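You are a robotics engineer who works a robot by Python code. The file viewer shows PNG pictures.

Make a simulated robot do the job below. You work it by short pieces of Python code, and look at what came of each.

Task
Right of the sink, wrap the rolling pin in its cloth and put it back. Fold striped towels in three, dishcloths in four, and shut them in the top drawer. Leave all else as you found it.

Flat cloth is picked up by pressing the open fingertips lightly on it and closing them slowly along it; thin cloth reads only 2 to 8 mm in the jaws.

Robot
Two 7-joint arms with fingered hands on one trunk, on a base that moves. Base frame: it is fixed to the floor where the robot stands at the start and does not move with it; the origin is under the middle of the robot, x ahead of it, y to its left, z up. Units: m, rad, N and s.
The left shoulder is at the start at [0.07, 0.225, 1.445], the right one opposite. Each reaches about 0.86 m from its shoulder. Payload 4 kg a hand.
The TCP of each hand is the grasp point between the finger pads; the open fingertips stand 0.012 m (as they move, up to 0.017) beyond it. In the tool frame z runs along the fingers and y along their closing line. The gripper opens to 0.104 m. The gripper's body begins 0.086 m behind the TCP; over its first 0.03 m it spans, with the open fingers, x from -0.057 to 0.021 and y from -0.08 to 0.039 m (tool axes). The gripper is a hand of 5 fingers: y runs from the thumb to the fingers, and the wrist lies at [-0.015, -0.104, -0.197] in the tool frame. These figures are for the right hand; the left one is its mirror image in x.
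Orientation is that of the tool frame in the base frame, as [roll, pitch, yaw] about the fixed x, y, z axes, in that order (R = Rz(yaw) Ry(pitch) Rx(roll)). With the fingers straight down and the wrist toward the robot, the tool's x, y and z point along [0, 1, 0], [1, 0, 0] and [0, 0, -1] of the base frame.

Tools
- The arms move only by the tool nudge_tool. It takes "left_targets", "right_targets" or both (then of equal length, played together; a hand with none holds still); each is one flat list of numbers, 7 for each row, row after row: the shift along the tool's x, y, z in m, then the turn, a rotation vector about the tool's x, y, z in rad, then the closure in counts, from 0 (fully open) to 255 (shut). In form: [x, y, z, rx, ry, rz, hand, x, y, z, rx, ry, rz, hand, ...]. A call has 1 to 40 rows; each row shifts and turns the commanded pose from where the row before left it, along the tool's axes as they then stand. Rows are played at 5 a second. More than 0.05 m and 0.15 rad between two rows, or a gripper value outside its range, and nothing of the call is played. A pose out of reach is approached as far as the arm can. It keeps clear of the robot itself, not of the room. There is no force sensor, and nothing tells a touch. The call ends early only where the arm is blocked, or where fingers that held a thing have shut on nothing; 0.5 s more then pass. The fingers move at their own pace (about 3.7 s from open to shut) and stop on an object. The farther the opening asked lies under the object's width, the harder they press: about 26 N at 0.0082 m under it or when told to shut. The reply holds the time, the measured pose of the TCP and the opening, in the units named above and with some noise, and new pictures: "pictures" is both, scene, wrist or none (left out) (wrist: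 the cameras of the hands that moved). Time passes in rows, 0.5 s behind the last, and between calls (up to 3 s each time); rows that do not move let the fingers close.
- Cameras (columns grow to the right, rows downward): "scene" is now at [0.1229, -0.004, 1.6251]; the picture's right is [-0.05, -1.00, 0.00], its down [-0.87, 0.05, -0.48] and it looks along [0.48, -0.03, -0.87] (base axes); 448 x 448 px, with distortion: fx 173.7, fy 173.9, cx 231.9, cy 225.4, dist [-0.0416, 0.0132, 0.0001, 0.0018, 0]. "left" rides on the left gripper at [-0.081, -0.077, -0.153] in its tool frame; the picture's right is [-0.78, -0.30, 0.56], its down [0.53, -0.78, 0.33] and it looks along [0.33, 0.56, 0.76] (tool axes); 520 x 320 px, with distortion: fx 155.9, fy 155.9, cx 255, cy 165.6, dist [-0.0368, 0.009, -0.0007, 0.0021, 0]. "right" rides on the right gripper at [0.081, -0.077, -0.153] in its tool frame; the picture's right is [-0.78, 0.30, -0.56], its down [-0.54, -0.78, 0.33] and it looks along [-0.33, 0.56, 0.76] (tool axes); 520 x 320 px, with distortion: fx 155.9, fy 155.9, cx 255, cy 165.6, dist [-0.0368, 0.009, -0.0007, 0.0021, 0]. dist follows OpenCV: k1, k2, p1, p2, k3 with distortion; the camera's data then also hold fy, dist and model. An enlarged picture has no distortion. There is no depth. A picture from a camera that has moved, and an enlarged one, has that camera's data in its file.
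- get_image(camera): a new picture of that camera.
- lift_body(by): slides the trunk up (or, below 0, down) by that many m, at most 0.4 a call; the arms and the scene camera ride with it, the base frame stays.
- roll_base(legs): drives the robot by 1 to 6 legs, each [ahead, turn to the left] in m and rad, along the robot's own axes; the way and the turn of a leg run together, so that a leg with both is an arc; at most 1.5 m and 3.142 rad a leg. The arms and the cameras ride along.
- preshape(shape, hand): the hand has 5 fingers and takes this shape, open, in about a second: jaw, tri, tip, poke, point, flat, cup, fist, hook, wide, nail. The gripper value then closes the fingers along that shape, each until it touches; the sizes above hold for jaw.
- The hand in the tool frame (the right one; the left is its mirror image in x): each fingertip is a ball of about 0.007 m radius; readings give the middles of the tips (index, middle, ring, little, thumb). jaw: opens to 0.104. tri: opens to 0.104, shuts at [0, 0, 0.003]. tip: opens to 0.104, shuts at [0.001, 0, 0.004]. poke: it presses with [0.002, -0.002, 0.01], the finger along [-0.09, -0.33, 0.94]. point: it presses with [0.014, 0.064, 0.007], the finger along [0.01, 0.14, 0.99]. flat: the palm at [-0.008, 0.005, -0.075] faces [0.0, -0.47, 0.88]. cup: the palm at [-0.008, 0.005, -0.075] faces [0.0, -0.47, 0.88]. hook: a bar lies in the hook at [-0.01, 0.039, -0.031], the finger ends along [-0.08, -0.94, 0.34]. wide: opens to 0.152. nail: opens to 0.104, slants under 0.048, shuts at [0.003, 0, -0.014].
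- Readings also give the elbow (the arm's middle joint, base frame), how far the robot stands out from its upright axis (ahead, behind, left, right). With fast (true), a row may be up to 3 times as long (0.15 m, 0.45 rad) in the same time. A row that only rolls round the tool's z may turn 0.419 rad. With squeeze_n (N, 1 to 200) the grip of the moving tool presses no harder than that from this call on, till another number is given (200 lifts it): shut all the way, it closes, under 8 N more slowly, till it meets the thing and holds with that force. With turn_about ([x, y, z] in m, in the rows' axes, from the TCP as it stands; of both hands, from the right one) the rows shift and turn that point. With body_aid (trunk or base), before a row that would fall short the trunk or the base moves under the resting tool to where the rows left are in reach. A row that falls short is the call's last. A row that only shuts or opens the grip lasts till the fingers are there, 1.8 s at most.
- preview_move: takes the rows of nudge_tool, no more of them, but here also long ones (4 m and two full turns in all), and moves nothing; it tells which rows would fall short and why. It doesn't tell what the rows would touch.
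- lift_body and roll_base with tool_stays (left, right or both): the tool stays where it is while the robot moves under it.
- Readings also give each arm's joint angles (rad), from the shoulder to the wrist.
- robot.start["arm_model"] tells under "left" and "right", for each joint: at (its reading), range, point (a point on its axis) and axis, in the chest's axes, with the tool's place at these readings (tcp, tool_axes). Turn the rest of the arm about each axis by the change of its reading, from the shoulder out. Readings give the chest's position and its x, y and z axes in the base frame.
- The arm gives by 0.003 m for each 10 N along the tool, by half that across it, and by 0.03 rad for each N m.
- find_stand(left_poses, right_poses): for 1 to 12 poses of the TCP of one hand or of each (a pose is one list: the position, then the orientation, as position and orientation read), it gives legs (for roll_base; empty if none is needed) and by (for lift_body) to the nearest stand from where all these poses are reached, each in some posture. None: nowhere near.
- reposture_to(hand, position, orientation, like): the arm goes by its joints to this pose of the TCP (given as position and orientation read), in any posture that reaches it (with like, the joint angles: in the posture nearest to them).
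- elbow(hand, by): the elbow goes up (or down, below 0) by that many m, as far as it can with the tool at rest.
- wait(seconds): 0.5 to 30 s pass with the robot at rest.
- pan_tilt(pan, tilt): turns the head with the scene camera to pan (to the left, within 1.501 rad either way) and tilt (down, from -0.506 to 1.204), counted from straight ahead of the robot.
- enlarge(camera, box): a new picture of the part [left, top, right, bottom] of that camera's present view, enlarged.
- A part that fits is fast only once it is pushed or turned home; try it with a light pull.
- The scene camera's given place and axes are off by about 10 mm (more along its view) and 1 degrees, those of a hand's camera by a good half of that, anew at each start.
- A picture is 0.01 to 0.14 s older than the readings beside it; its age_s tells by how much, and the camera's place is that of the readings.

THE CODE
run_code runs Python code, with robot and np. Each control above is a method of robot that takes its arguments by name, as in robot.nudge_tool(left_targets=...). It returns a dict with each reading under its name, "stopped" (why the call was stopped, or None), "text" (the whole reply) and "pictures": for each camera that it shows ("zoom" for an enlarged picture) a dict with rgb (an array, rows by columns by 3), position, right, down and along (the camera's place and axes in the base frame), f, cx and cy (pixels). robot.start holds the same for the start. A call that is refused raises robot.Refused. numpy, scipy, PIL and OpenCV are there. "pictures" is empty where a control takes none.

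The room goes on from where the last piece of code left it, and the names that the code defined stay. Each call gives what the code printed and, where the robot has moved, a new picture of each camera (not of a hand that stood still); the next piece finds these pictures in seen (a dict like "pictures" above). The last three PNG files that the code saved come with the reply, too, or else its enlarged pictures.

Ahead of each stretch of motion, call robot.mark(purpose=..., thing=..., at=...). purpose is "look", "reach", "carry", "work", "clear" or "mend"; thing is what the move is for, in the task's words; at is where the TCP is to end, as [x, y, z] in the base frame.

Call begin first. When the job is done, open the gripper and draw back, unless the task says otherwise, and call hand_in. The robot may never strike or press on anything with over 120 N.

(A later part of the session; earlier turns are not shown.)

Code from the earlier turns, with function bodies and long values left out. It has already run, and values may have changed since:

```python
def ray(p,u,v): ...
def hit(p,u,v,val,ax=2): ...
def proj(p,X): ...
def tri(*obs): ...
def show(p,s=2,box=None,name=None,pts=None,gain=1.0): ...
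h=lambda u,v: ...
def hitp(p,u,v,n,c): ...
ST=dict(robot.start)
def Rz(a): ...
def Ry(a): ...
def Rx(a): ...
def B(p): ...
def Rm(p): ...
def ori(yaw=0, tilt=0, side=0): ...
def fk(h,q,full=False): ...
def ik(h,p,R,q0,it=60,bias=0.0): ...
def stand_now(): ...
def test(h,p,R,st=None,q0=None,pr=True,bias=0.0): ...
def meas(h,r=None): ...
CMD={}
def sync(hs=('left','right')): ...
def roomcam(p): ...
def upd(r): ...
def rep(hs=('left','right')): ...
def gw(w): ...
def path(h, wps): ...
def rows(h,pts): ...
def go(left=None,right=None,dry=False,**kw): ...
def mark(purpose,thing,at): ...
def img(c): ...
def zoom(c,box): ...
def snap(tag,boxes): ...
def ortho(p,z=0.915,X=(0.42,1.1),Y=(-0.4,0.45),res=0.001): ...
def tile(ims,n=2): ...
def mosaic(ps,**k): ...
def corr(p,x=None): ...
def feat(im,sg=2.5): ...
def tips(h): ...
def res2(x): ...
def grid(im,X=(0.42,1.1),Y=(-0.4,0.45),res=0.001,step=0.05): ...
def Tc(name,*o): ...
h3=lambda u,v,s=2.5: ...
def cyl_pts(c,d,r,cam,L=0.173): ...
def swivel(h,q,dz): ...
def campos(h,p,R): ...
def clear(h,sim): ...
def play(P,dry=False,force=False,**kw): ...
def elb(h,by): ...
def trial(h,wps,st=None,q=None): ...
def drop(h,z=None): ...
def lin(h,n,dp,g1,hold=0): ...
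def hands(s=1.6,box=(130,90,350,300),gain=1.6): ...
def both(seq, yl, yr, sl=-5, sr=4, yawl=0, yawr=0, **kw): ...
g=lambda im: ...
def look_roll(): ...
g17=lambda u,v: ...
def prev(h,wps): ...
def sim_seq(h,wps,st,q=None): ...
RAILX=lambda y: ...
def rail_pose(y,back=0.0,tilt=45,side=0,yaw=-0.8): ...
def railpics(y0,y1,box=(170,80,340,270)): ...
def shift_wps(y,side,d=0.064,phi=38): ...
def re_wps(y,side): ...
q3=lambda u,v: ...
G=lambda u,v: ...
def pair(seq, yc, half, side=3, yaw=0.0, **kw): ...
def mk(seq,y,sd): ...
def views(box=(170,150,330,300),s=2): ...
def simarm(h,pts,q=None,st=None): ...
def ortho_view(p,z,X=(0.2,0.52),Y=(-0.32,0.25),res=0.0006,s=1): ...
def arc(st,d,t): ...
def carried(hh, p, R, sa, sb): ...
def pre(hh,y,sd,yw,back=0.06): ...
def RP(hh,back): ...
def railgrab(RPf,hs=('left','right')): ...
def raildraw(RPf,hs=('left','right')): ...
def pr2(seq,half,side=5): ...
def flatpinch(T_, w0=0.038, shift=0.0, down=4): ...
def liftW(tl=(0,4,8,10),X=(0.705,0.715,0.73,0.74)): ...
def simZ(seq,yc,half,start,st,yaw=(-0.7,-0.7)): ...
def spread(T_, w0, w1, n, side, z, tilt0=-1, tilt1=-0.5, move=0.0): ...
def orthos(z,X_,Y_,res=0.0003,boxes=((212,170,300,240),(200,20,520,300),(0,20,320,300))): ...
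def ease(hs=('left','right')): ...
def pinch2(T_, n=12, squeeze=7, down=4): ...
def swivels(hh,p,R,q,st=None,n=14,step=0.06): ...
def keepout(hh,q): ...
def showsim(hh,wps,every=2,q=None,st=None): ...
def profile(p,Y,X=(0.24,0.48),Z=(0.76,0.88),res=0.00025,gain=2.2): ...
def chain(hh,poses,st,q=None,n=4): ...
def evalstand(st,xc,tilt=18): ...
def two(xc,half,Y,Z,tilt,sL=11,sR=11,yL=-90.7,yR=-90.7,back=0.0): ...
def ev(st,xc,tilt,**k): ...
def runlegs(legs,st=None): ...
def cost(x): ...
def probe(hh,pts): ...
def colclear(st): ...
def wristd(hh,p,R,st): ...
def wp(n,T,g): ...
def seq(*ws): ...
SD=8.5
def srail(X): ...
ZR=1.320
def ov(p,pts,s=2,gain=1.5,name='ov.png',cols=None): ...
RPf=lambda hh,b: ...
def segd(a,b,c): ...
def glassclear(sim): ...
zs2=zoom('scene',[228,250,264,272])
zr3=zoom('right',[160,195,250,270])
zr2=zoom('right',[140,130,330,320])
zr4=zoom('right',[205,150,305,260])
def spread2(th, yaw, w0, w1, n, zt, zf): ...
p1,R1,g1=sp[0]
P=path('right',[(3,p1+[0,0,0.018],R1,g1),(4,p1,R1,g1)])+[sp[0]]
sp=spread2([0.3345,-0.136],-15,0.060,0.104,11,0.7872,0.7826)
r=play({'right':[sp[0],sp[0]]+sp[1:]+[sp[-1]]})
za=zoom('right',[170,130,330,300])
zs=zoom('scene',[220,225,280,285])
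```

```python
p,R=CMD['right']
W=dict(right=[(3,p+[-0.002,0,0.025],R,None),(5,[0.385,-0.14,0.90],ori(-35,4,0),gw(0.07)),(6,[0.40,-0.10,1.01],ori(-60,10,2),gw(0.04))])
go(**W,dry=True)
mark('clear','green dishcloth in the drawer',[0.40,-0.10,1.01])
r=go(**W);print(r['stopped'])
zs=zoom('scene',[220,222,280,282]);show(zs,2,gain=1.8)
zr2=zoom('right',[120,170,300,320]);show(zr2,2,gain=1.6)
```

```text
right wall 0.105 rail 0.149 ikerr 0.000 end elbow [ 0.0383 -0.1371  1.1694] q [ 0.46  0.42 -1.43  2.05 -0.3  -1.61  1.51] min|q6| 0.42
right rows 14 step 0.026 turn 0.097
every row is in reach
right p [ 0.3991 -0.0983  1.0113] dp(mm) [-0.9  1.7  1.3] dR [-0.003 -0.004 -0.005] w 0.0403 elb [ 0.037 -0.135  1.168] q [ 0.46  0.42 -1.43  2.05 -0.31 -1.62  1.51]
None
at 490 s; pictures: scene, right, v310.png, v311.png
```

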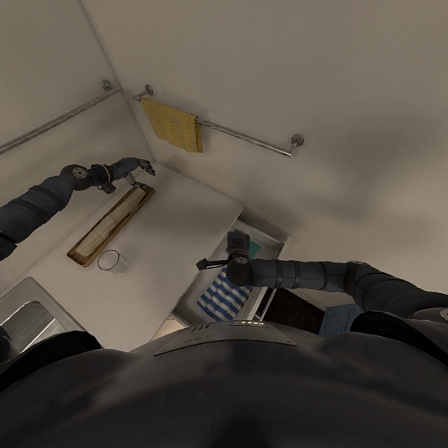

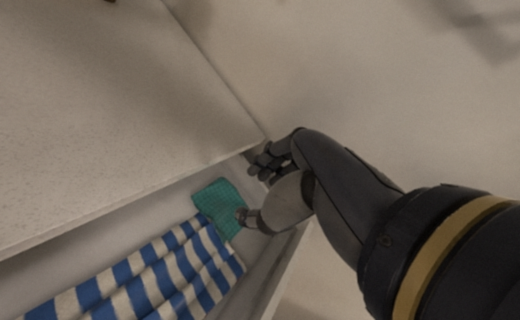

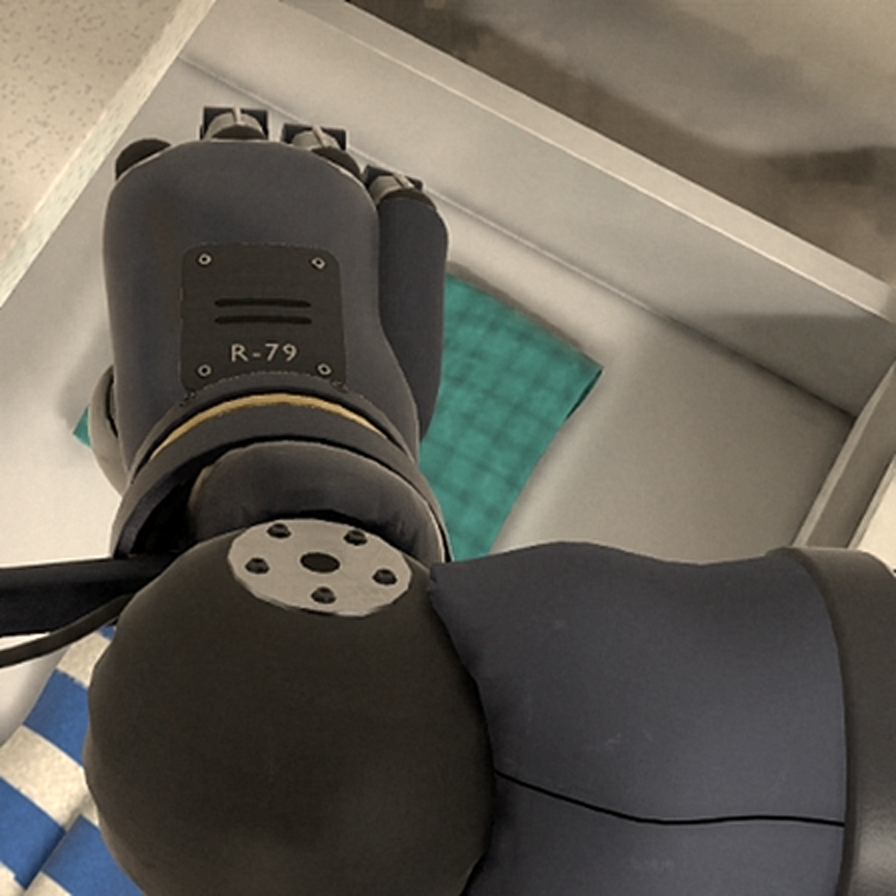

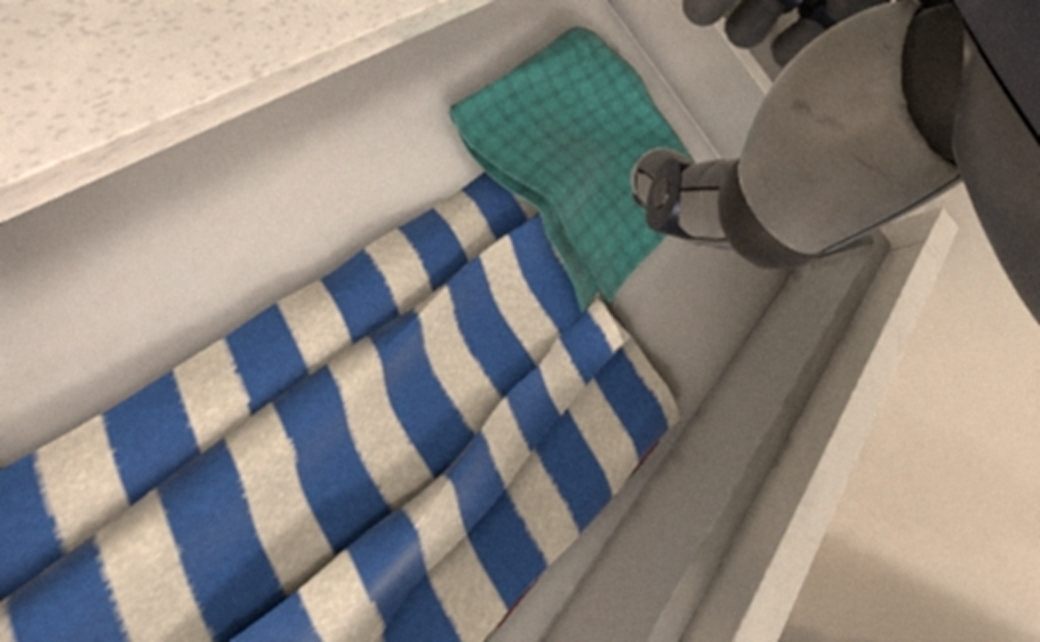

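```python
XC=0.766;HF=0.088
for TL,sL,sR in [(20,8.5,8.5),(22,6,11),(25,6,11)]:
    Tp=two(XC,HF,srail(XC),ZR,TL,sL,sR,back=0.045);Tg=two(XC,HF,srail(XC)-0.001,ZR,TL,sL,sR)
    W=dict(left=[(10,[0.84,-0.17,1.30],ori(-90,26,-6),gw(0.04)),(5,[0.853,-0.235,1.385],ori(-90.7,25,-sL),gw(0.04)),(3,*Tp['left'],gw(0.04)),(3,*Tg['left'],gw(0.04))],
           right=[(10,[0.60,-0.17,1.27],ori(-80,26,6),gw(0.04)),(5,[0.668,-0.235,1.385],ori(-88,25,sR),gw(0.04)),(3,*Tp['right'],gw(0.04)),(3,*Tg['right'],gw(0.04))])
    print(TL,sL,sR);go(**W,dry=True)
```

```text
20 8.5 8.5
left wall 0.050 rail 0.022 ikerr 0.004 end elbow [0.6619 0.0704 1.4602] q [ 1.59  0.25 -1.04  0.06  1.92 -1.09 -1.  ] min|q6| 0.51
right wall 0.053 rail 0.023 ikerr 0.004 end elbow [ 0.3256 -0.1428  1.4651] q [ 1.64 -0.3  -1.63  0.77  0.67 -1.54  1.72] min|q6| 1.54
cam gap 0.06102178935768608
left rows 21 step 0.026 turn 0.041
right rows 21 step 0.045 turn 0.060
every row is in reach
22 6 11
left wall 0.053 rail 0.023 ikerr 0.000 end elbow [0.6931 0.1072 1.4323] q [ 1.5   0.39 -1.06  0.41  1.89 -0.97 -0.84] min|q6| 0.51
right wall 0.055 rail 0.022 ikerr 0.006 end elbow [ 0.3182 -0.153   1.4654] q [ 1.64 -0.26 -1.66  0.85  0.65 -1.54  1.79] min|q6| 1.54
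cam gap 0.061335490312287674
left rows 21 step 0.026 turn 0.024
right rows 21 step 0.045 turn 0.060
every row is in reach
25 6 11
left wall 0.057 rail 0.023 ikerr 0.000 end elbow [0.7015 0.1207 1.4202] q [ 1.46  0.44 -1.04  0.5   1.91 -0.92 -0.84] min|q6| 0.51
right wall 0.059 rail 0.022 ikerr 0.006 end elbow [ 0.3191 -0.1519  1.4641] q [ 1.64 -0.27 -1.69  0.87  0.61 -1.55  1.82] min|q6| 1.55
cam gap 0.061335339741331686
left rows 21 step 0.026 turn 0.010
right rows 21 step 0.045 turn 0.060
every row is in reach
at 490 s; pictures: scene
```

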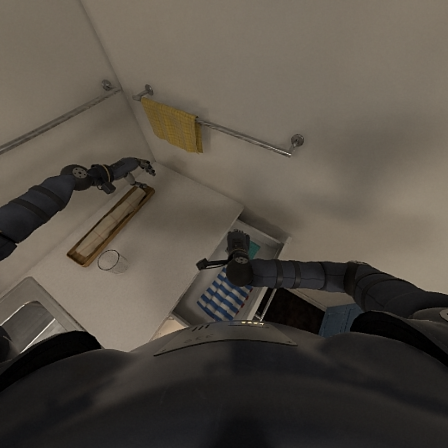

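```python
TL,sL,sR=22,6,11
Tp=two(XC,HF,srail(XC)-0.001,ZR,TL,sL,sR,back=0.045)
W=dict(left=[(10,[0.84,-0.17,1.30],ori(-90,26,-6),gw(0.04)),(5,[0.853,-0.235,1.385],ori(-90.7,25,-sL),gw(0.04)),(3,*Tp['left'],gw(0.04))],
       right=[(10,[0.60,-0.17,1.27],ori(-80,26,6),gw(0.04)),(5,[0.668,-0.235,1.385],ori(-88,25,sR),gw(0.04)),(3,*Tp['right'],gw(0.04))])
mark('reach','yellow dishcloth on the side rail',[XC,-0.282,1.362])
r=go(**W,force=True);print(r['stopped'])
zl=zoom('left',[200,70,480,260]);zr2=zoom('right',[20,70,300,260])
railpts=[[x,srail(x)-0.001,ZR] for x in (0.55,0.6,0.648,0.678,0.72,0.77,0.82,0.854,0.892,0.937)]
tp=list(tips('left'))+list(tips('right'))
ov(zl,railpts+tp,gain=2.0,name='ovl.png',cols=['red']*10+['blue']*10);ov(zr2,railpts+tp,gain=1.4,name='ovr.png',cols=['red']*10+['blue']*10)
zs=zoom('scene',[195,215,285,325]);show(zs,2,gain=1.8)
```

```text
right wall 0.072 rail 0.064 ikerr 0.006 end elbow [ 0.3197 -0.1479  1.4849] q [ 1.7  -0.27 -1.59  0.87  0.66 -1.6   1.75] min|q6| 1.60
left p [ 0.8532 -0.2789  1.3636] dp(mm) [-1.   3.8  1.9] dR [-0.002 -0.002  0.001] w 0.04 elb [0.713 0.138 1.442] q [ 1.54  0.51 -1.1   0.6   1.86 -1.   -0.69]
right p [ 0.6763 -0.2772  1.3639] dp(mm) [-1.9  3.4  2.2] dR [-0.006 -0.007 -0.002] w 0.0394 elb [ 0.32  -0.152  1.463] q [ 1.63 -0.27 -1.44  0.91  0.49 -1.66  1.7 ]
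None
at 494 s; pictures: scene, right, left, ovl.png, ovr.png, v312.png
```

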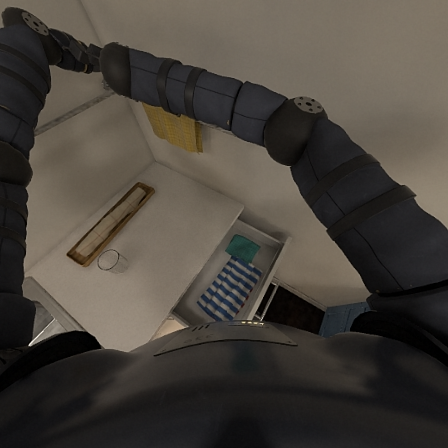

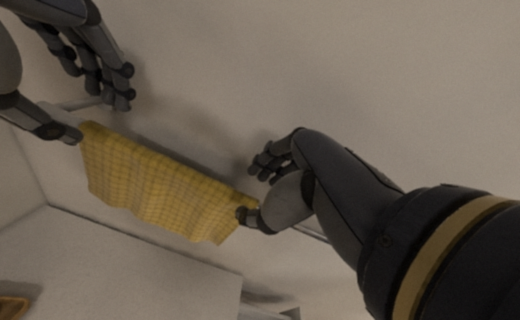

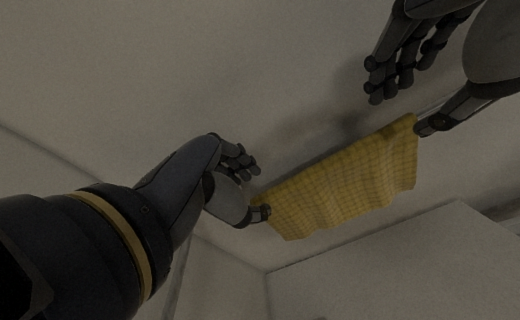

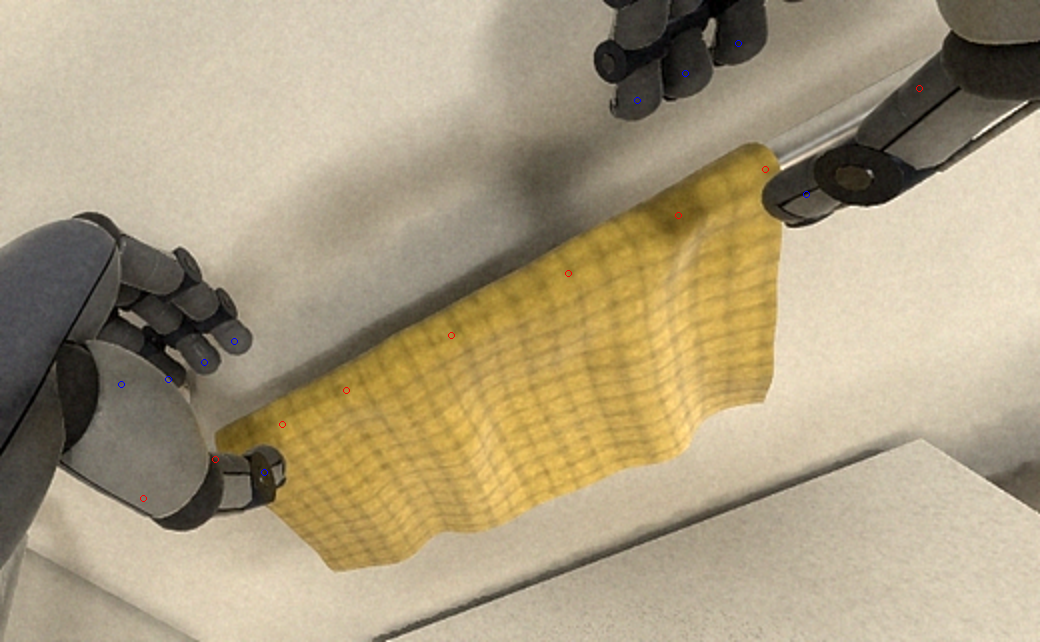

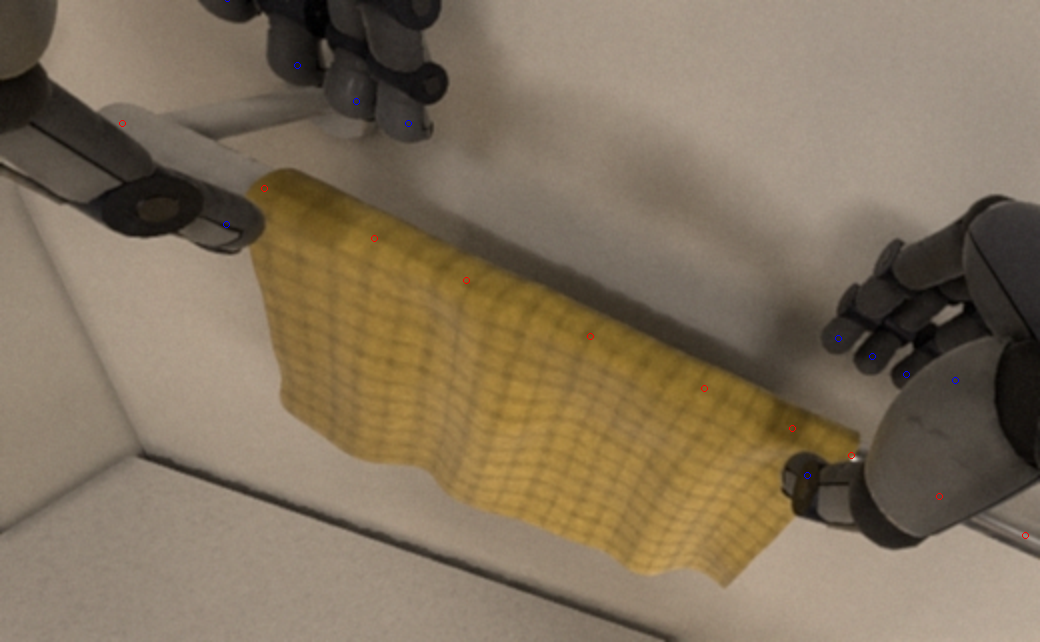

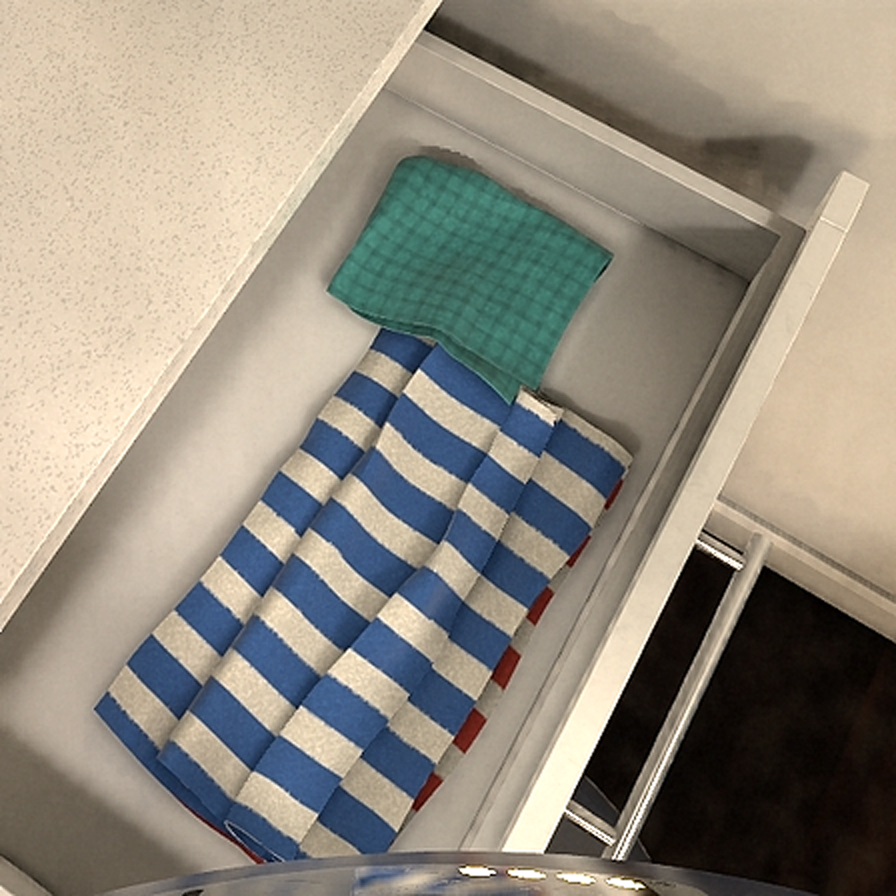

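```python
sync()
RPf=lambda hh,b: two(XC,HF,srail(XC)-0.0012,ZR+0.0003,TL,sL,sR,back=b)[hh]
_pl=play
def play(P,dry=False,force=False,**kw): return _pl(P,dry=dry,force=True,**kw)
try:
    mark('reach','yellow dishcloth on the side rail',[XC,-0.299,1.32])
    railgrab(RPf);print(ST['left_width'],ST['right_width'])
    mark('work','yellow dishcloth: pinch its half fold',[XC,-0.29,1.342])
    raildraw(RPf)
finally:
    play=_pl
print(tips('left'),tips('right'))
zl=zoom('left',[200,70,480,260]);zr2=zoom('right',[20,70,300,260]);show(zl,2,gain=2.0);show(zr2,2,gain=1.4)
```

```text
left p [ 0.8536 -0.2993  1.3201] dp(mm) [-0.4  0.5 -0.2] dR [-0.002  0.    -0.   ] w 0.0232 elb [0.694 0.108 1.431] q [ 1.5   0.4  -1.06  0.42  1.88 -0.97 -0.84]
right p [ 0.6785 -0.2967  1.321 ] dp(mm) [0.5 1.  0.7] dR [-0.001  0.005  0.001] w 0.0208 elb [ 0.319 -0.153  1.45 ] q [ 1.59 -0.26 -1.54  0.85  0.52 -1.57  1.74]
0.0232 0.0208
left p [ 0.8535 -0.2923  1.342 ] dp(mm) [-0.6 -1.1  0.4] dR [-0.002  0.    -0.   ] w 0.0084 elb [0.702 0.12  1.437] q [ 1.52  0.44 -1.06  0.5   1.86 -0.99 -0.77]
right p [ 0.6786 -0.2885  1.342 ] dp(mm) [0.5 0.5 0.4] dR [-0.001  0.005  0.001] w 0.0093 elb [ 0.32  -0.151  1.46 ] q [ 1.62 -0.27 -1.52  0.86  0.53 -1.61  1.72]
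[[ 0.8476 -0.3017  1.3435]
 [ 0.8639 -0.304   1.342 ]
 [ 0.881  -0.3005  1.3423]
 [ 0.8974 -0.2977  1.3525]
 [ 0.8522 -0.2869  1.339 ]] [[ 0.6851 -0.2979  1.3438]
 [ 0.6682 -0.3007  1.341 ]
 [ 0.6515 -0.2966  1.3393]
 [ 0.6352 -0.2948  1.3491]
 [ 0.681  -0.2829  1.3398]]
at 502 s; pictures: scene, right, left, v313.png, v314.png
```

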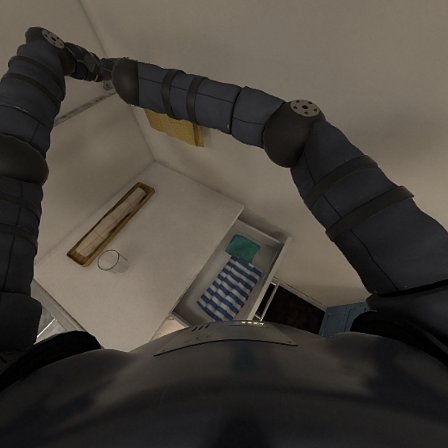

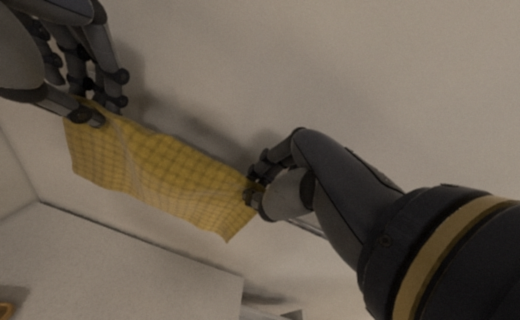

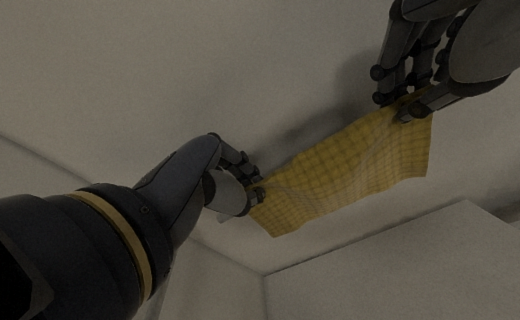

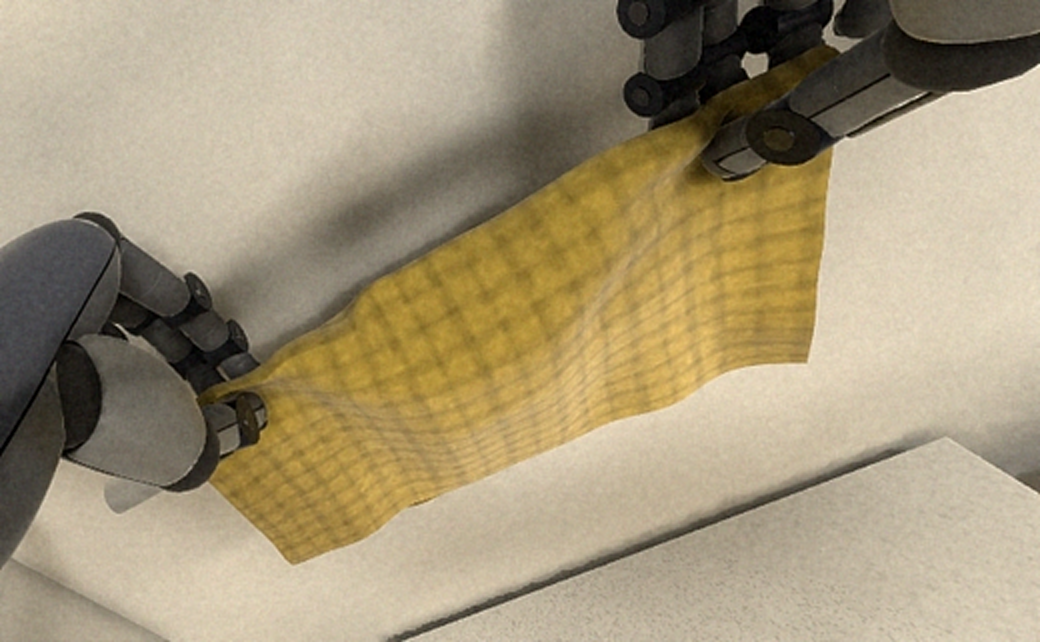

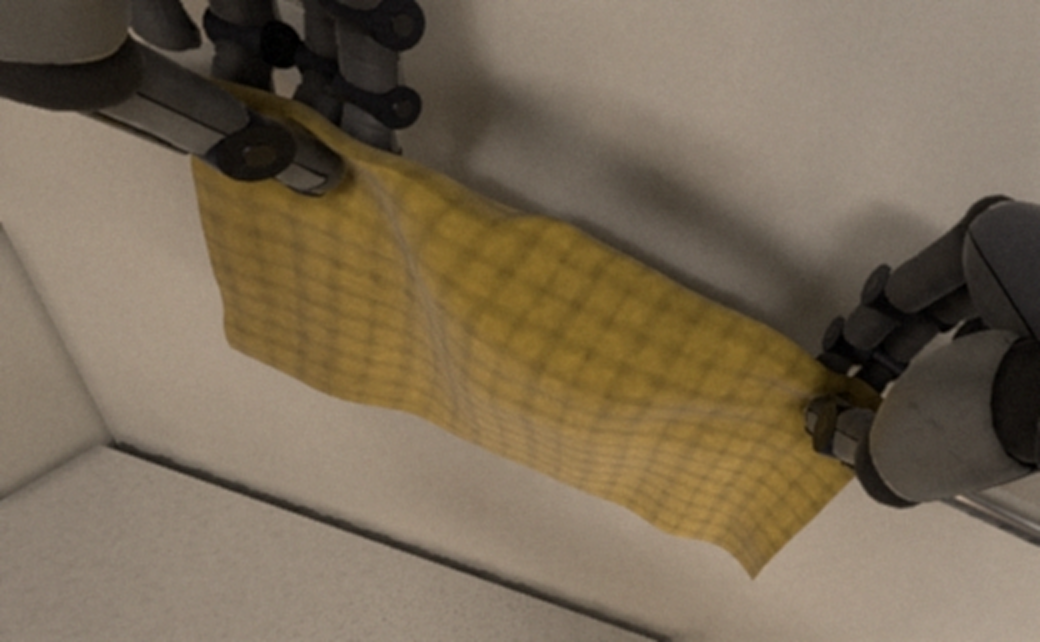

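```python
XL=0.625;HL=0.095
W=seq(wp(4,two(XC,0.0905,-0.268,1.375,26,sL,sR),255.),
      wp(5,two(XC-0.008,0.0925,-0.20,1.395,34,7,10),255.),
      wp(5,two(XC-0.03,0.094,-0.13,1.36,36,SD,SD),255.),
      wp(5,two(XC-0.08,0.0945,-0.12,1.27,34,SD,SD),255.),
      wp(5,two(0.64,HL,-0.19,1.16,34,SD,SD),255.),
      wp(5,two(XL,HL,-0.268,1.078,35,SD,SD),255.),
      wp(2,two(XL,HL,-0.276,1.058,35,SD,SD),255.))
go(**W,dry=True)
for hh in W:
    sim=simarm(hh,path(hh,W[hh]))
    for s_ in sim[::5]: print(hh,s_[3].round(3),s_[2][3].round(3),s_[0].round(2))
```

```text
left wall 0.064 rail 0.039 ikerr 0.000 end elbow [0.6568 0.1998 1.2301] q [ 0.74  0.46 -0.81  0.95  2.09 -0.46 -1.26] min|q6| 0.34
right wall 0.066 rail 0.042 ikerr 0.020 end elbow [ 0.1959 -0.1574  1.224 ] q [ 0.84  0.06 -1.51  1.29 -0.37 -1.71  1.93] min|q6| 1.61
cam gap 0.061934221775946895
left rows 31 step 0.031 turn 0.034
right rows 31 step 0.031 turn 0.034
right hand would fall short: row 11, 12, 13 (row 11: the arm would meet the robot's body; short by 0.016 m and 0.017 rad; another posture of the arm reaches the last pose; with body_aid the robot looks for a place from which the rows are in reach)
left [ 0.854 -0.289  1.346] [0.705 0.124 1.437] [ 1.51  0.46 -1.06  0.52  1.86 -0.99 -0.76]
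left [ 0.855 -0.246  1.386] [0.738 0.195 1.42 ] [ 1.44  0.69 -1.01  0.9   1.89 -0.91 -0.64]
left [ 0.845 -0.168  1.388] [0.752 0.292 1.395] [ 1.26  0.98 -0.92  1.27  2.01 -0.81 -0.61]
left [ 0.813 -0.125  1.331] [0.745 0.356 1.378] [ 1.03  1.14 -0.88  1.52  2.1  -0.66 -0.66]
left [ 0.76  -0.139  1.226] [0.736 0.357 1.345] [ 0.85  1.11 -0.96  1.63  2.05 -0.41 -0.71]
left [ 0.726 -0.226  1.123] [0.707 0.268 1.273] [ 0.79  0.75 -0.98  1.33  2.   -0.35 -0.9 ]
left [ 0.72  -0.277  1.058] [0.657 0.2   1.23 ] [ 0.74  0.46 -0.81  0.95  2.09 -0.46 -1.26]
right [ 0.678 -0.287  1.346] [ 0.32  -0.152  1.462] [ 1.62 -0.27 -1.51  0.88  0.53 -1.61  1.72]
right [ 0.673 -0.244  1.386] [ 0.325 -0.142  1.481] [ 1.69 -0.3  -1.54  1.    0.49 -1.76  1.77]
right [ 0.658 -0.166  1.388] [ 0.336 -0.104  1.534] [ 1.9  -0.4  -1.8   1.14  0.81 -1.87  2.01]
right [ 0.624 -0.123  1.331] [ 0.34  -0.109  1.51 ] [ 1.81 -0.4  -1.83  1.33  0.81 -2.01  2.19]
right [ 0.57  -0.136  1.226] [ 0.338 -0.117  1.499] [ 1.79 -0.39 -2.11  1.54  0.97 -1.9   2.55]
right [ 0.536 -0.224  1.123] [ 0.197 -0.109  1.188] [ 0.66 -0.03 -1.23  1.49 -0.66 -1.8   1.6 ]
right [ 0.53  -0.275  1.058] [ 0.196 -0.157  1.224] [ 0.84  0.06 -1.51  1.29 -0.37 -1.71  1.93]
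at 502 s; pictures: scene
```

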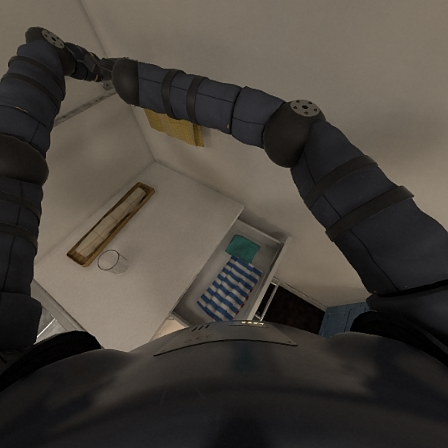

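```python
W=seq(wp(4,two(XC,0.0905,-0.275,1.38,23,sL,sR),255.),
      wp(5,two(XC-0.015,0.0925,-0.225,1.425,26,6,11),255.),
      wp(4,two(XC-0.04,0.094,-0.185,1.40,27,6,11),255.),
      wp(5,two(XC-0.085,0.0945,-0.19,1.29,28,7,10),255.),
      wp(5,two(0.64,HL,-0.225,1.17,31,SD,SD),255.),
      wp(5,two(XL,HL,-0.268,1.078,35,SD,SD),255.),
      wp(2,two(XL,HL,-0.276,1.058,35,SD,SD),255.))
go(**W,dry=True)
sim=simarm('right',path('right',W['right']))
for s_ in sim[::3]: print(s_[3].round(3),s_[2][3].round(3),s_[0].round(2),round(s_[1],3))
```

```text
left wall 0.063 rail 0.039 ikerr 0.000 end elbow [0.655  0.1995 1.2282] q [ 0.73  0.45 -0.79  0.95  2.06 -0.47 -1.25] min|q6| 0.37
right wall 0.065 rail 0.042 ikerr 0.000 end elbow [ 0.1966 -0.1586  1.2256] q [ 0.85  0.06 -1.52  1.29 -0.36 -1.71  1.94] min|q6| 1.61
cam gap 0.06191486860352805
left rows 30 step 0.028 turn 0.018
right rows 30 step 0.028 turn 0.018
every row is in reach
[ 0.678 -0.288  1.346] [ 0.32  -0.152  1.462] [ 1.62 -0.27 -1.51  0.87  0.53 -1.61  1.72] 0.0
[ 0.676 -0.274  1.38 ] [ 0.32  -0.149  1.48 ] [ 1.68 -0.27 -1.49  0.9   0.55 -1.67  1.7 ] 0.0
[ 0.667 -0.246  1.414] [ 0.319 -0.146  1.498] [ 1.74 -0.28 -1.46  0.99  0.56 -1.77  1.71] 0.0
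[ 0.653 -0.212  1.423] [ 0.314 -0.145  1.521] [ 1.82 -0.27 -1.54  1.12  0.68 -1.85  1.82] 0.0
[ 0.632 -0.184  1.4  ] [ 0.305 -0.141  1.553] [ 1.94 -0.25 -1.72  1.29  0.91 -1.84  2.04] 0.0
[ 0.605 -0.186  1.341] [ 0.298 -0.157  1.541] [ 1.9  -0.2  -1.84  1.46  0.93 -1.83  2.21] 0.0
[ 0.577 -0.192  1.266] [ 0.297 -0.17   1.509] [ 1.8  -0.18 -1.97  1.56  0.87 -1.83  2.36] 0.0
[ 0.551 -0.216  1.192] [ 0.29  -0.186  1.459] [ 1.65 -0.14 -2.08  1.58  0.73 -1.83  2.44] 0.0
[ 0.537 -0.242  1.129] [ 0.197 -0.132  1.204] [ 0.74  0.01 -1.26  1.5  -0.54 -1.81  1.63] 0.0
[ 0.53  -0.267  1.078] [ 0.197 -0.163  1.23 ] [ 0.86  0.06 -1.51  1.36 -0.35 -1.76  1.9 ] 0.0
at 502 s; pictures: scene
```

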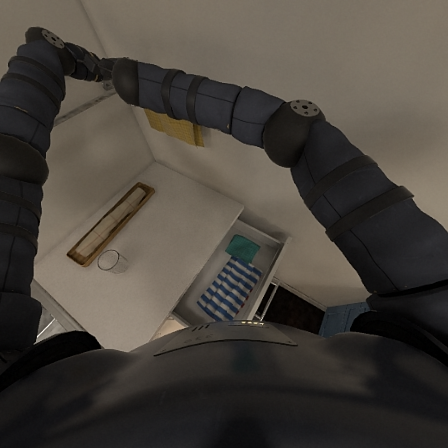

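```python
mark('carry','yellow dishcloth to the counter',[XL,-0.276,1.058])
r=go(**W,squeeze_n=7);print(r['stopped'])
zl=zoom('left',[200,90,480,300]);zr2=zoom('right',[20,90,300,300]);show(zl,2,gain=2.0);show(zr2,2,gain=1.4)
```

```text
left p [ 0.7183 -0.2782  1.0581] dp(mm) [-1.7 -1.   0.1] dR [-0.     0.003 -0.004] w 0.0056 elb [0.652 0.198 1.227] q [ 0.73  0.44 -0.77  0.95  2.04 -0.48 -1.25]
right p [ 0.5292 -0.2747  1.059 ] dp(mm) [-0.8  0.1  1. ] dR [0.006 0.009 0.004] w 0.0028 elb [ 0.232 -0.19   1.296] q [ 1.12  0.02 -1.92  1.3   0.07 -1.75  2.22]
None
at 508 s; pictures: scene, right, left, v315.png, v316.png
```

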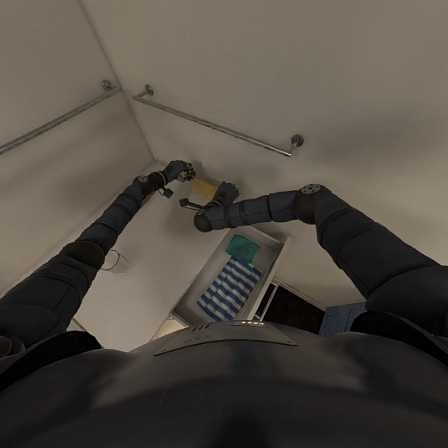

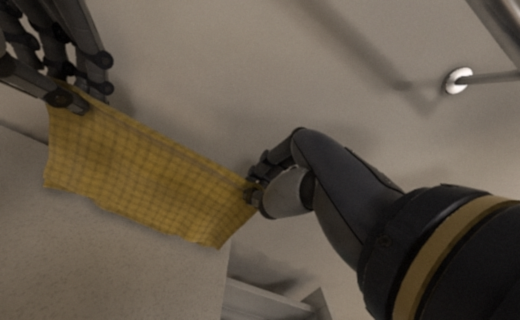

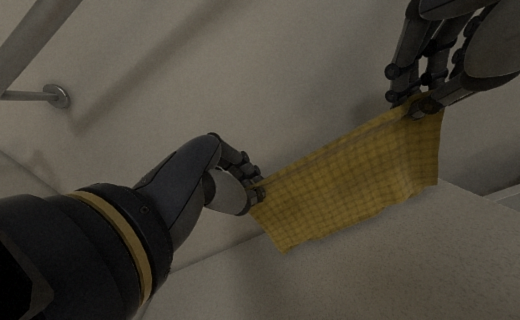

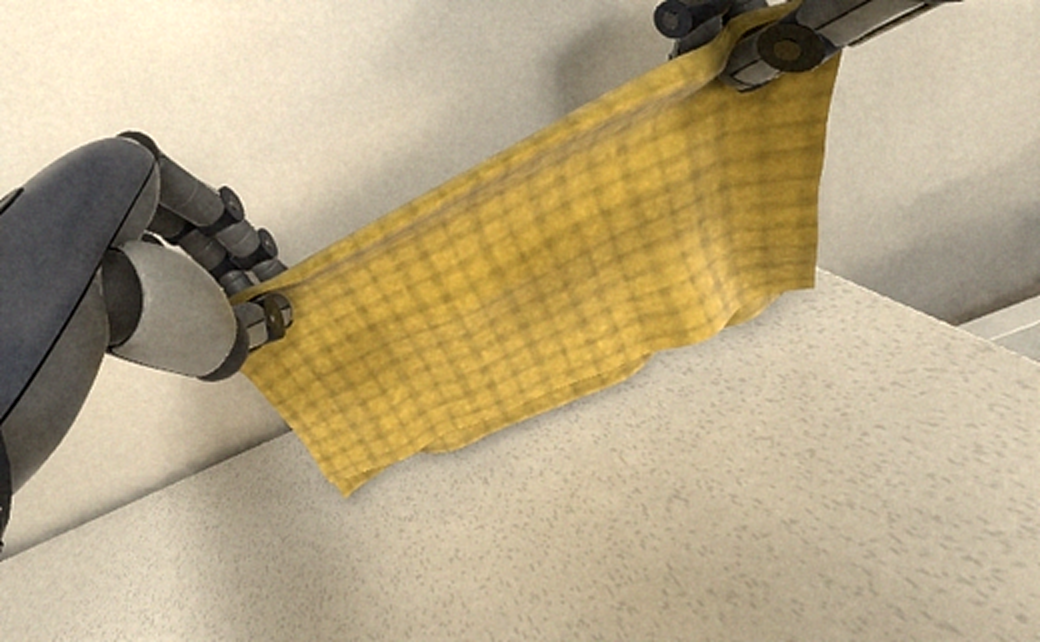

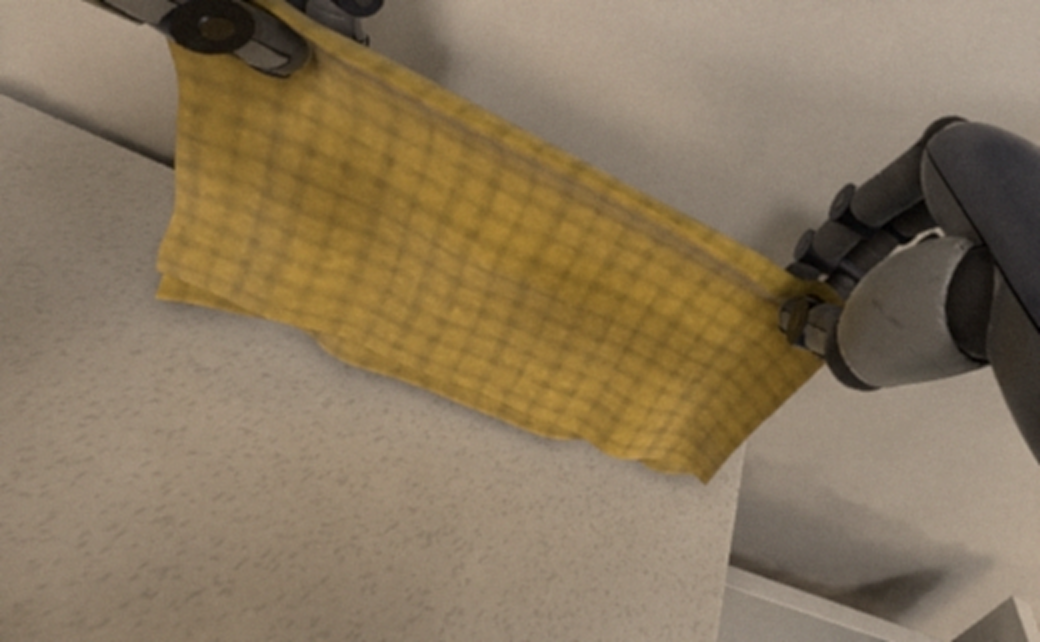

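```python
print(Tc('far back',(zl,*h(346,497)),(zr2,*h(155,298))),Tc('near',(zl,*h(815,289)),(zr2,*h(706,485))))
W2=seq(wp(3,two(XL,HL,-0.255,1.03,34,SD,SD),255.),wp(7,two(XL,HL,-0.183,0.958,31,SD,SD),255.),wp(4,two(XL,HL,-0.143,0.932,29,SD,SD),255.))
sim=simarm('left',path('left',W2['left']));gc=glassclear(sim);print(gc);assert gc>0.025
mark('work','yellow dishcloth: lay it folded in half',[XL,-0.143,0.932])
r=go(**W2,squeeze_n=7);print(r['stopped'])
zs=zoom('scene',[160,175,250,265]);show(zs,2,gain=1.6)
zl=zoom('left',[200,50,480,260]);zr2=zoom('right',[20,50,300,260]);show(zl,2,gain=2.0);show(zr2,2,gain=1.4)
```

```text
far back [ 0.7445 -0.2752  0.9328] [0.0017, 0.0017]
near [ 0.5138 -0.2797  0.9366] [0.0005, 0.0005]
[ 0.7445 -0.2752  0.9328] [ 0.5138 -0.2797  0.9366]
0.03985739055181768
left p [ 0.7186 -0.1448  0.9311] dp(mm) [-1.4 -0.7 -0.9] dR [-0.004  0.003 -0.002] w 0.0056 elb [0.629 0.284 1.184] q [ 0.41  0.54 -0.61  0.98  2.17 -0.56 -1.54]
right p [ 0.5285 -0.1407  0.9329] dp(mm) [-1.5  1.1  0.9] dR [-0.001  0.01  -0.   ] w 0.0028 elb [ 0.222 -0.057  1.178] q [ 0.6  -0.18 -1.64  0.98 -0.42 -1.68  2.16]
None
at 512 s; pictures: scene, right, left, v317.png, v318.png, v319.png
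```

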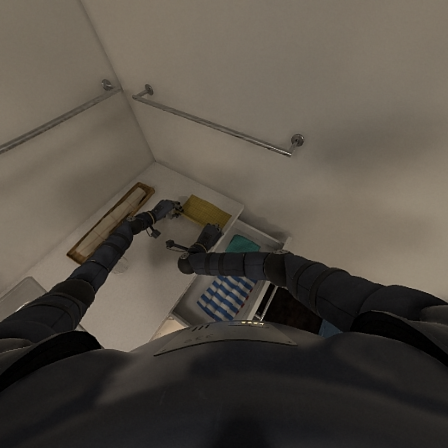

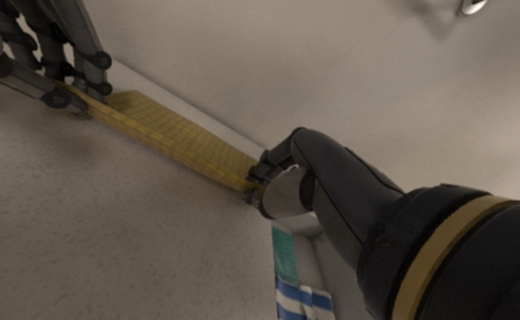

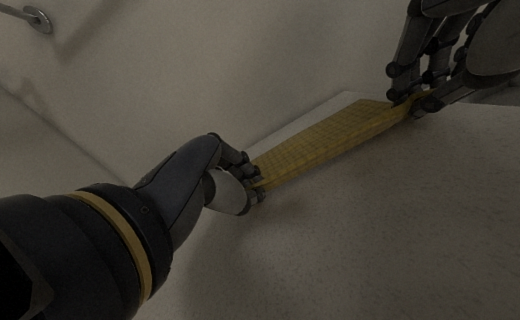

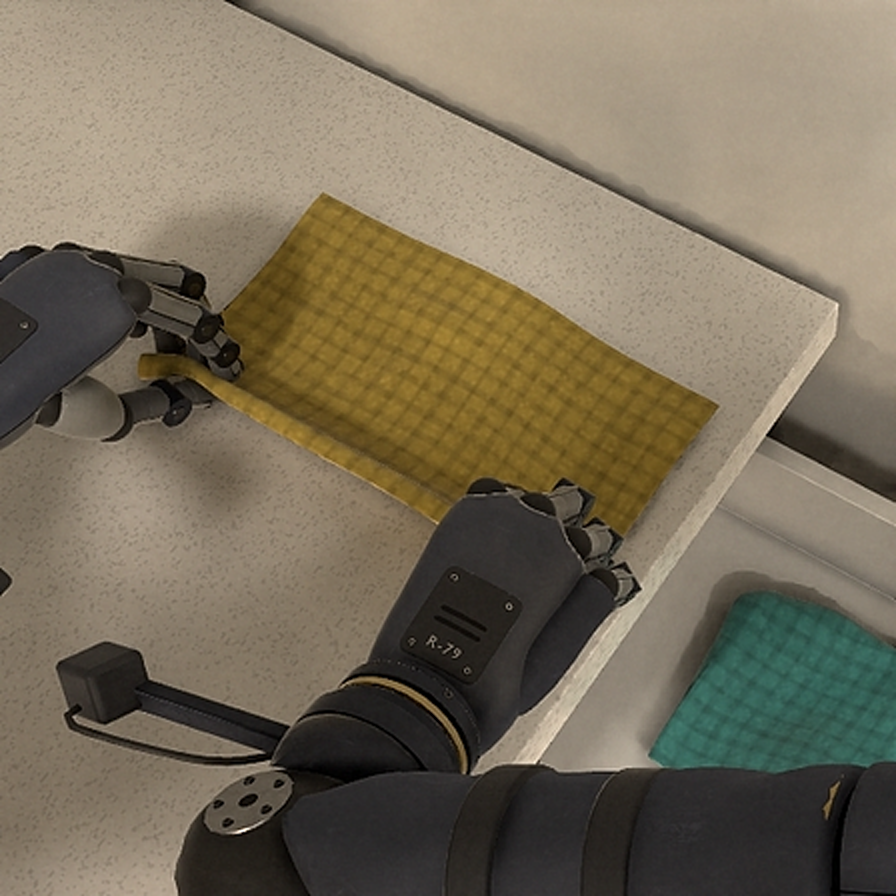

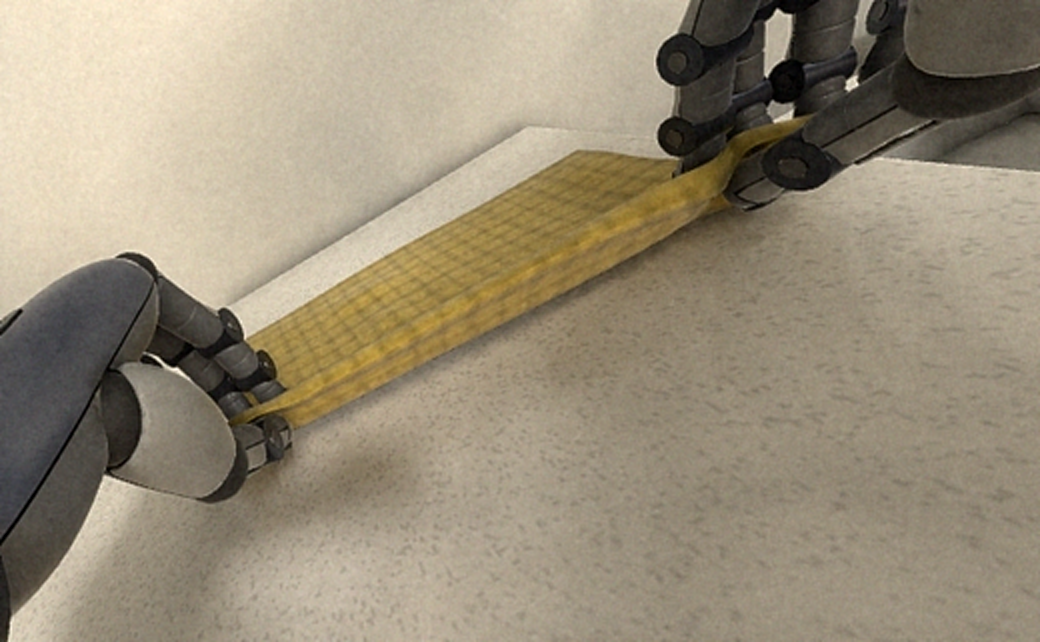

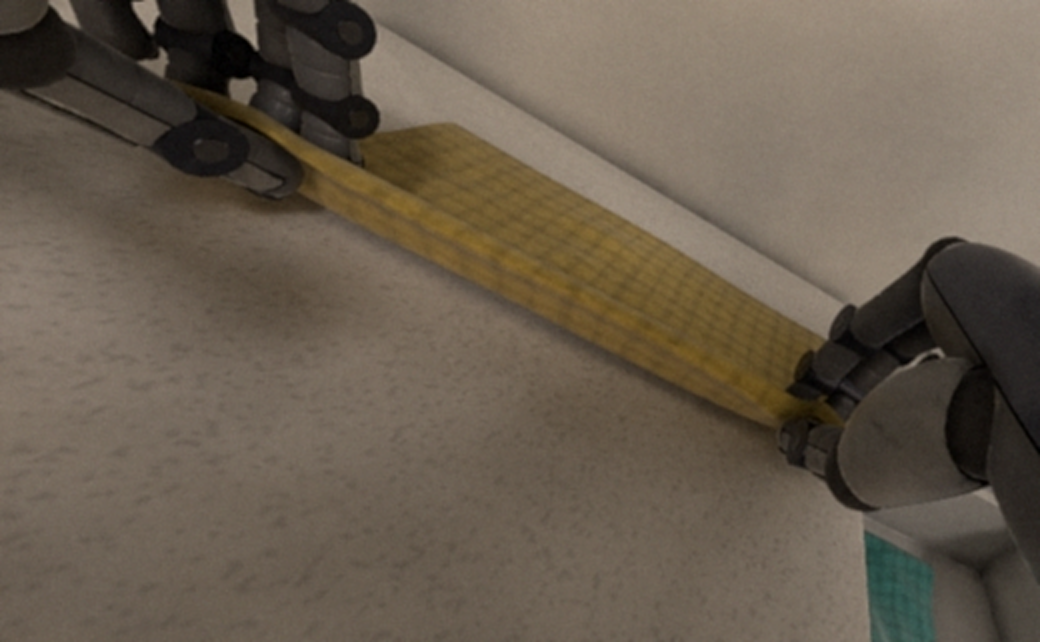

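```python
print(hit(corr(zs),*h(323,193),0.914,2),hit(corr(zs),*h(719,406),0.914,2))
Wr=seq(wp(3,two(XL,HL,-0.139,0.934,29,SD,SD),gw(0.018)),wp(3,two(XL,HL,-0.128,0.937,29,SD,SD),gw(0.03)),wp(3,two(XL,HL,-0.109,0.975,27,SD,SD),gw(0.04)))
for sp_ in (0.11,0.10,0.095,0.09):
    Wt={k:list(v) for k,v in Wr.items()}
    Wt['left']+=[(6,[0.72,-0.10,1.04],ori(-128,13,-4),gw(0.045)),(10,[0.625,-0.235+sp_,1.085],ori(-180,0.8,0),gw(0.054))]
    Wt['right']+=[(6,[0.545,-0.16,1.04],ori(-52,13,4),gw(0.045)),(10,[0.625,-0.235,1.085],ori(0,0.8,0),gw(0.054))]
    print(sp_);go(**Wt,dry=True)
```

```text
[ 0.7505 -0.277   0.914 ] [ 0.5027 -0.2714  0.914 ]
0.11
left wall 0.171 rail 0.103 ikerr 0.000 end elbow [0.696  0.1674 1.308 ] q [ 1.07  0.52 -1.16  1.14  1.78 -1.56 -1.65] min|q6| 0.44
right wall 0.056 rail -0.007 ikerr 0.000 end elbow [ 0.216  -0.2276  1.3506] q [ 1.29  0.13 -1.63  1.06  1.38 -0.7  -0.01] min|q6| 0.67
cam gap 0.0750227963615236
left rows 25 step 0.017 turn 0.147
right rows 25 step 0.017 turn 0.152
every row is in reach
0.1
left wall 0.161 rail 0.093 ikerr 0.000 end elbow [0.6912 0.1567 1.3096] q [ 1.08  0.48 -1.17  1.08  1.78 -1.57 -1.67] min|q6| 0.44
right wall 0.056 rail -0.007 ikerr 0.000 end elbow [ 0.216  -0.2276  1.3506] q [ 1.29  0.13 -1.63  1.06  1.38 -0.7  -0.01] min|q6| 0.67
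cam gap 0.0750227963615236
left rows 25 step 0.017 turn 0.147
right rows 25 step 0.017 turn 0.152
every row is in reach
0.095
left wall 0.156 rail 0.088 ikerr 0.000 end elbow [0.6887 0.1513 1.3105] q [ 1.09  0.47 -1.17  1.06  1.78 -1.57 -1.68] min|q6| 0.44
right wall 0.056 rail -0.007 ikerr 0.000 end elbow [ 0.216  -0.2276  1.3506] q [ 1.29  0.13 -1.63  1.06  1.38 -0.7  -0.01] min|q6| 0.67
cam gap 0.0750227963615236
left rows 25 step 0.017 turn 0.147
right rows 25 step 0.017 turn 0.152
every row is in reach
0.09
left wall 0.151 rail 0.083 ikerr 0.000 end elbow [0.686  0.1458 1.3116] q [ 1.1   0.45 -1.17  1.03  1.77 -1.57 -1.69] min|q6| 0.44
right wall 0.056 rail -0.007 ikerr 0.000 end elbow [ 0.216  -0.2276  1.3506] q [ 1.29  0.13 -1.63  1.06  1.38 -0.7  -0.01] min|q6| 0.67
cam gap 0.0750227963615236
left rows 25 step 0.017 turn 0.147
right rows 25 step 0.017 turn 0.152
every row is in reach
at 512 s; pictures: scene
```

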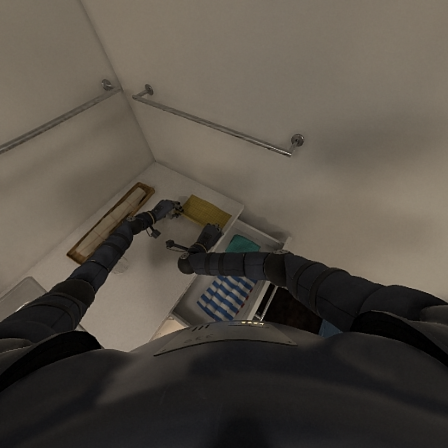

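```python
SIDEZ=1.31
Wt={k:list(v) for k,v in Wr.items()}
Wt['left']+=[(7,[0.72,-0.085,1.04],ori(-128,13,-4),gw(0.045)),(10,[0.63,-0.07,1.08],ori(-180,0.8,0),gw(0.054))]
Wt['right']+=[(7,[0.545,-0.14,1.04],ori(-52,13,4),gw(0.045)),(10,[0.62,-0.19,1.08],ori(0,0.8,0),gw(0.054))]
go(**Wt,dry=True)
sim=simarm('left',path('left',Wt['left']));print(glassclear(sim))
mark('clear','yellow dishcloth, folded in half',[0.625,-0.13,1.08])
r=go(**Wt);print(r['stopped'])
if not r['stopped']:
    mark('reach','yellow dishcloth: its middle line',[0.625,-0.13,0.99])
    r=upd(robot.lift_body(by=-0.09));print(r['stopped']);sync();rep();print(stand_now())
zs=zoom('scene',[150,150,270,270]);show(zs,2,gain=1.6)
zl=img('left');zr2=img('right');show(zl,2,gain=2.0);show(zr2,2,gain=1.4)
```

```text
left wall 0.218 rail 0.161 ikerr 0.000 end elbow [0.7142 0.2238 1.3019] q [ 0.98  0.68 -1.13  1.36  1.79 -1.54 -1.62] min|q6| 0.44
right wall 0.061 rail 0.024 ikerr 0.000 end elbow [ 0.2114 -0.229   1.3469] q [ 1.28  0.14 -1.66  1.22  1.2  -0.7   0.22] min|q6| 0.70
cam gap 0.0750227963615236
left rows 26 step 0.017 turn 0.126
right rows 26 step 0.017 turn 0.131
every row is in reach
0.034631424432703464
left p [ 0.6292 -0.0706  1.0807] dp(mm) [-0.8 -0.6  0.7] dR [-0.002  0.002 -0.003] w 0.0536 elb [0.714 0.223 1.302] q [ 0.98  0.68 -1.13  1.36  1.79 -1.54 -1.62]
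right p [ 0.6191 -0.189   1.0811] dp(mm) [-0.9  1.   1.1] dR [0.007 0.003 0.003] w 0.0533 elb [ 0.21  -0.229  1.344] q [ 1.26  0.14 -1.63  1.22  1.2  -0.72  0.2 ]
None
None
left p [ 0.629  -0.0699  0.9913] dp(mm) [0. 0. 0.] dR [0. 0. 0.] w 0.0536 elb [0.715 0.224 1.214] q [ 0.99  0.69 -1.14  1.36  1.8  -1.53 -1.62]
right p [ 0.6183 -0.1893  0.9921] dp(mm) [0. 0. 0.] dR [0. 0. 0.] w 0.0533 elb [ 0.21  -0.229  1.256] q [ 1.27  0.15 -1.64  1.22  1.21 -0.72  0.21]
(np.float64(0.20017464144190528), np.float64(0.23085968232587664), np.float64(-0.967804539831748), np.float64(1.3538000000000001))
at 520 s; pictures: scene, right, left, v320.png, v321.png, v322.png
```

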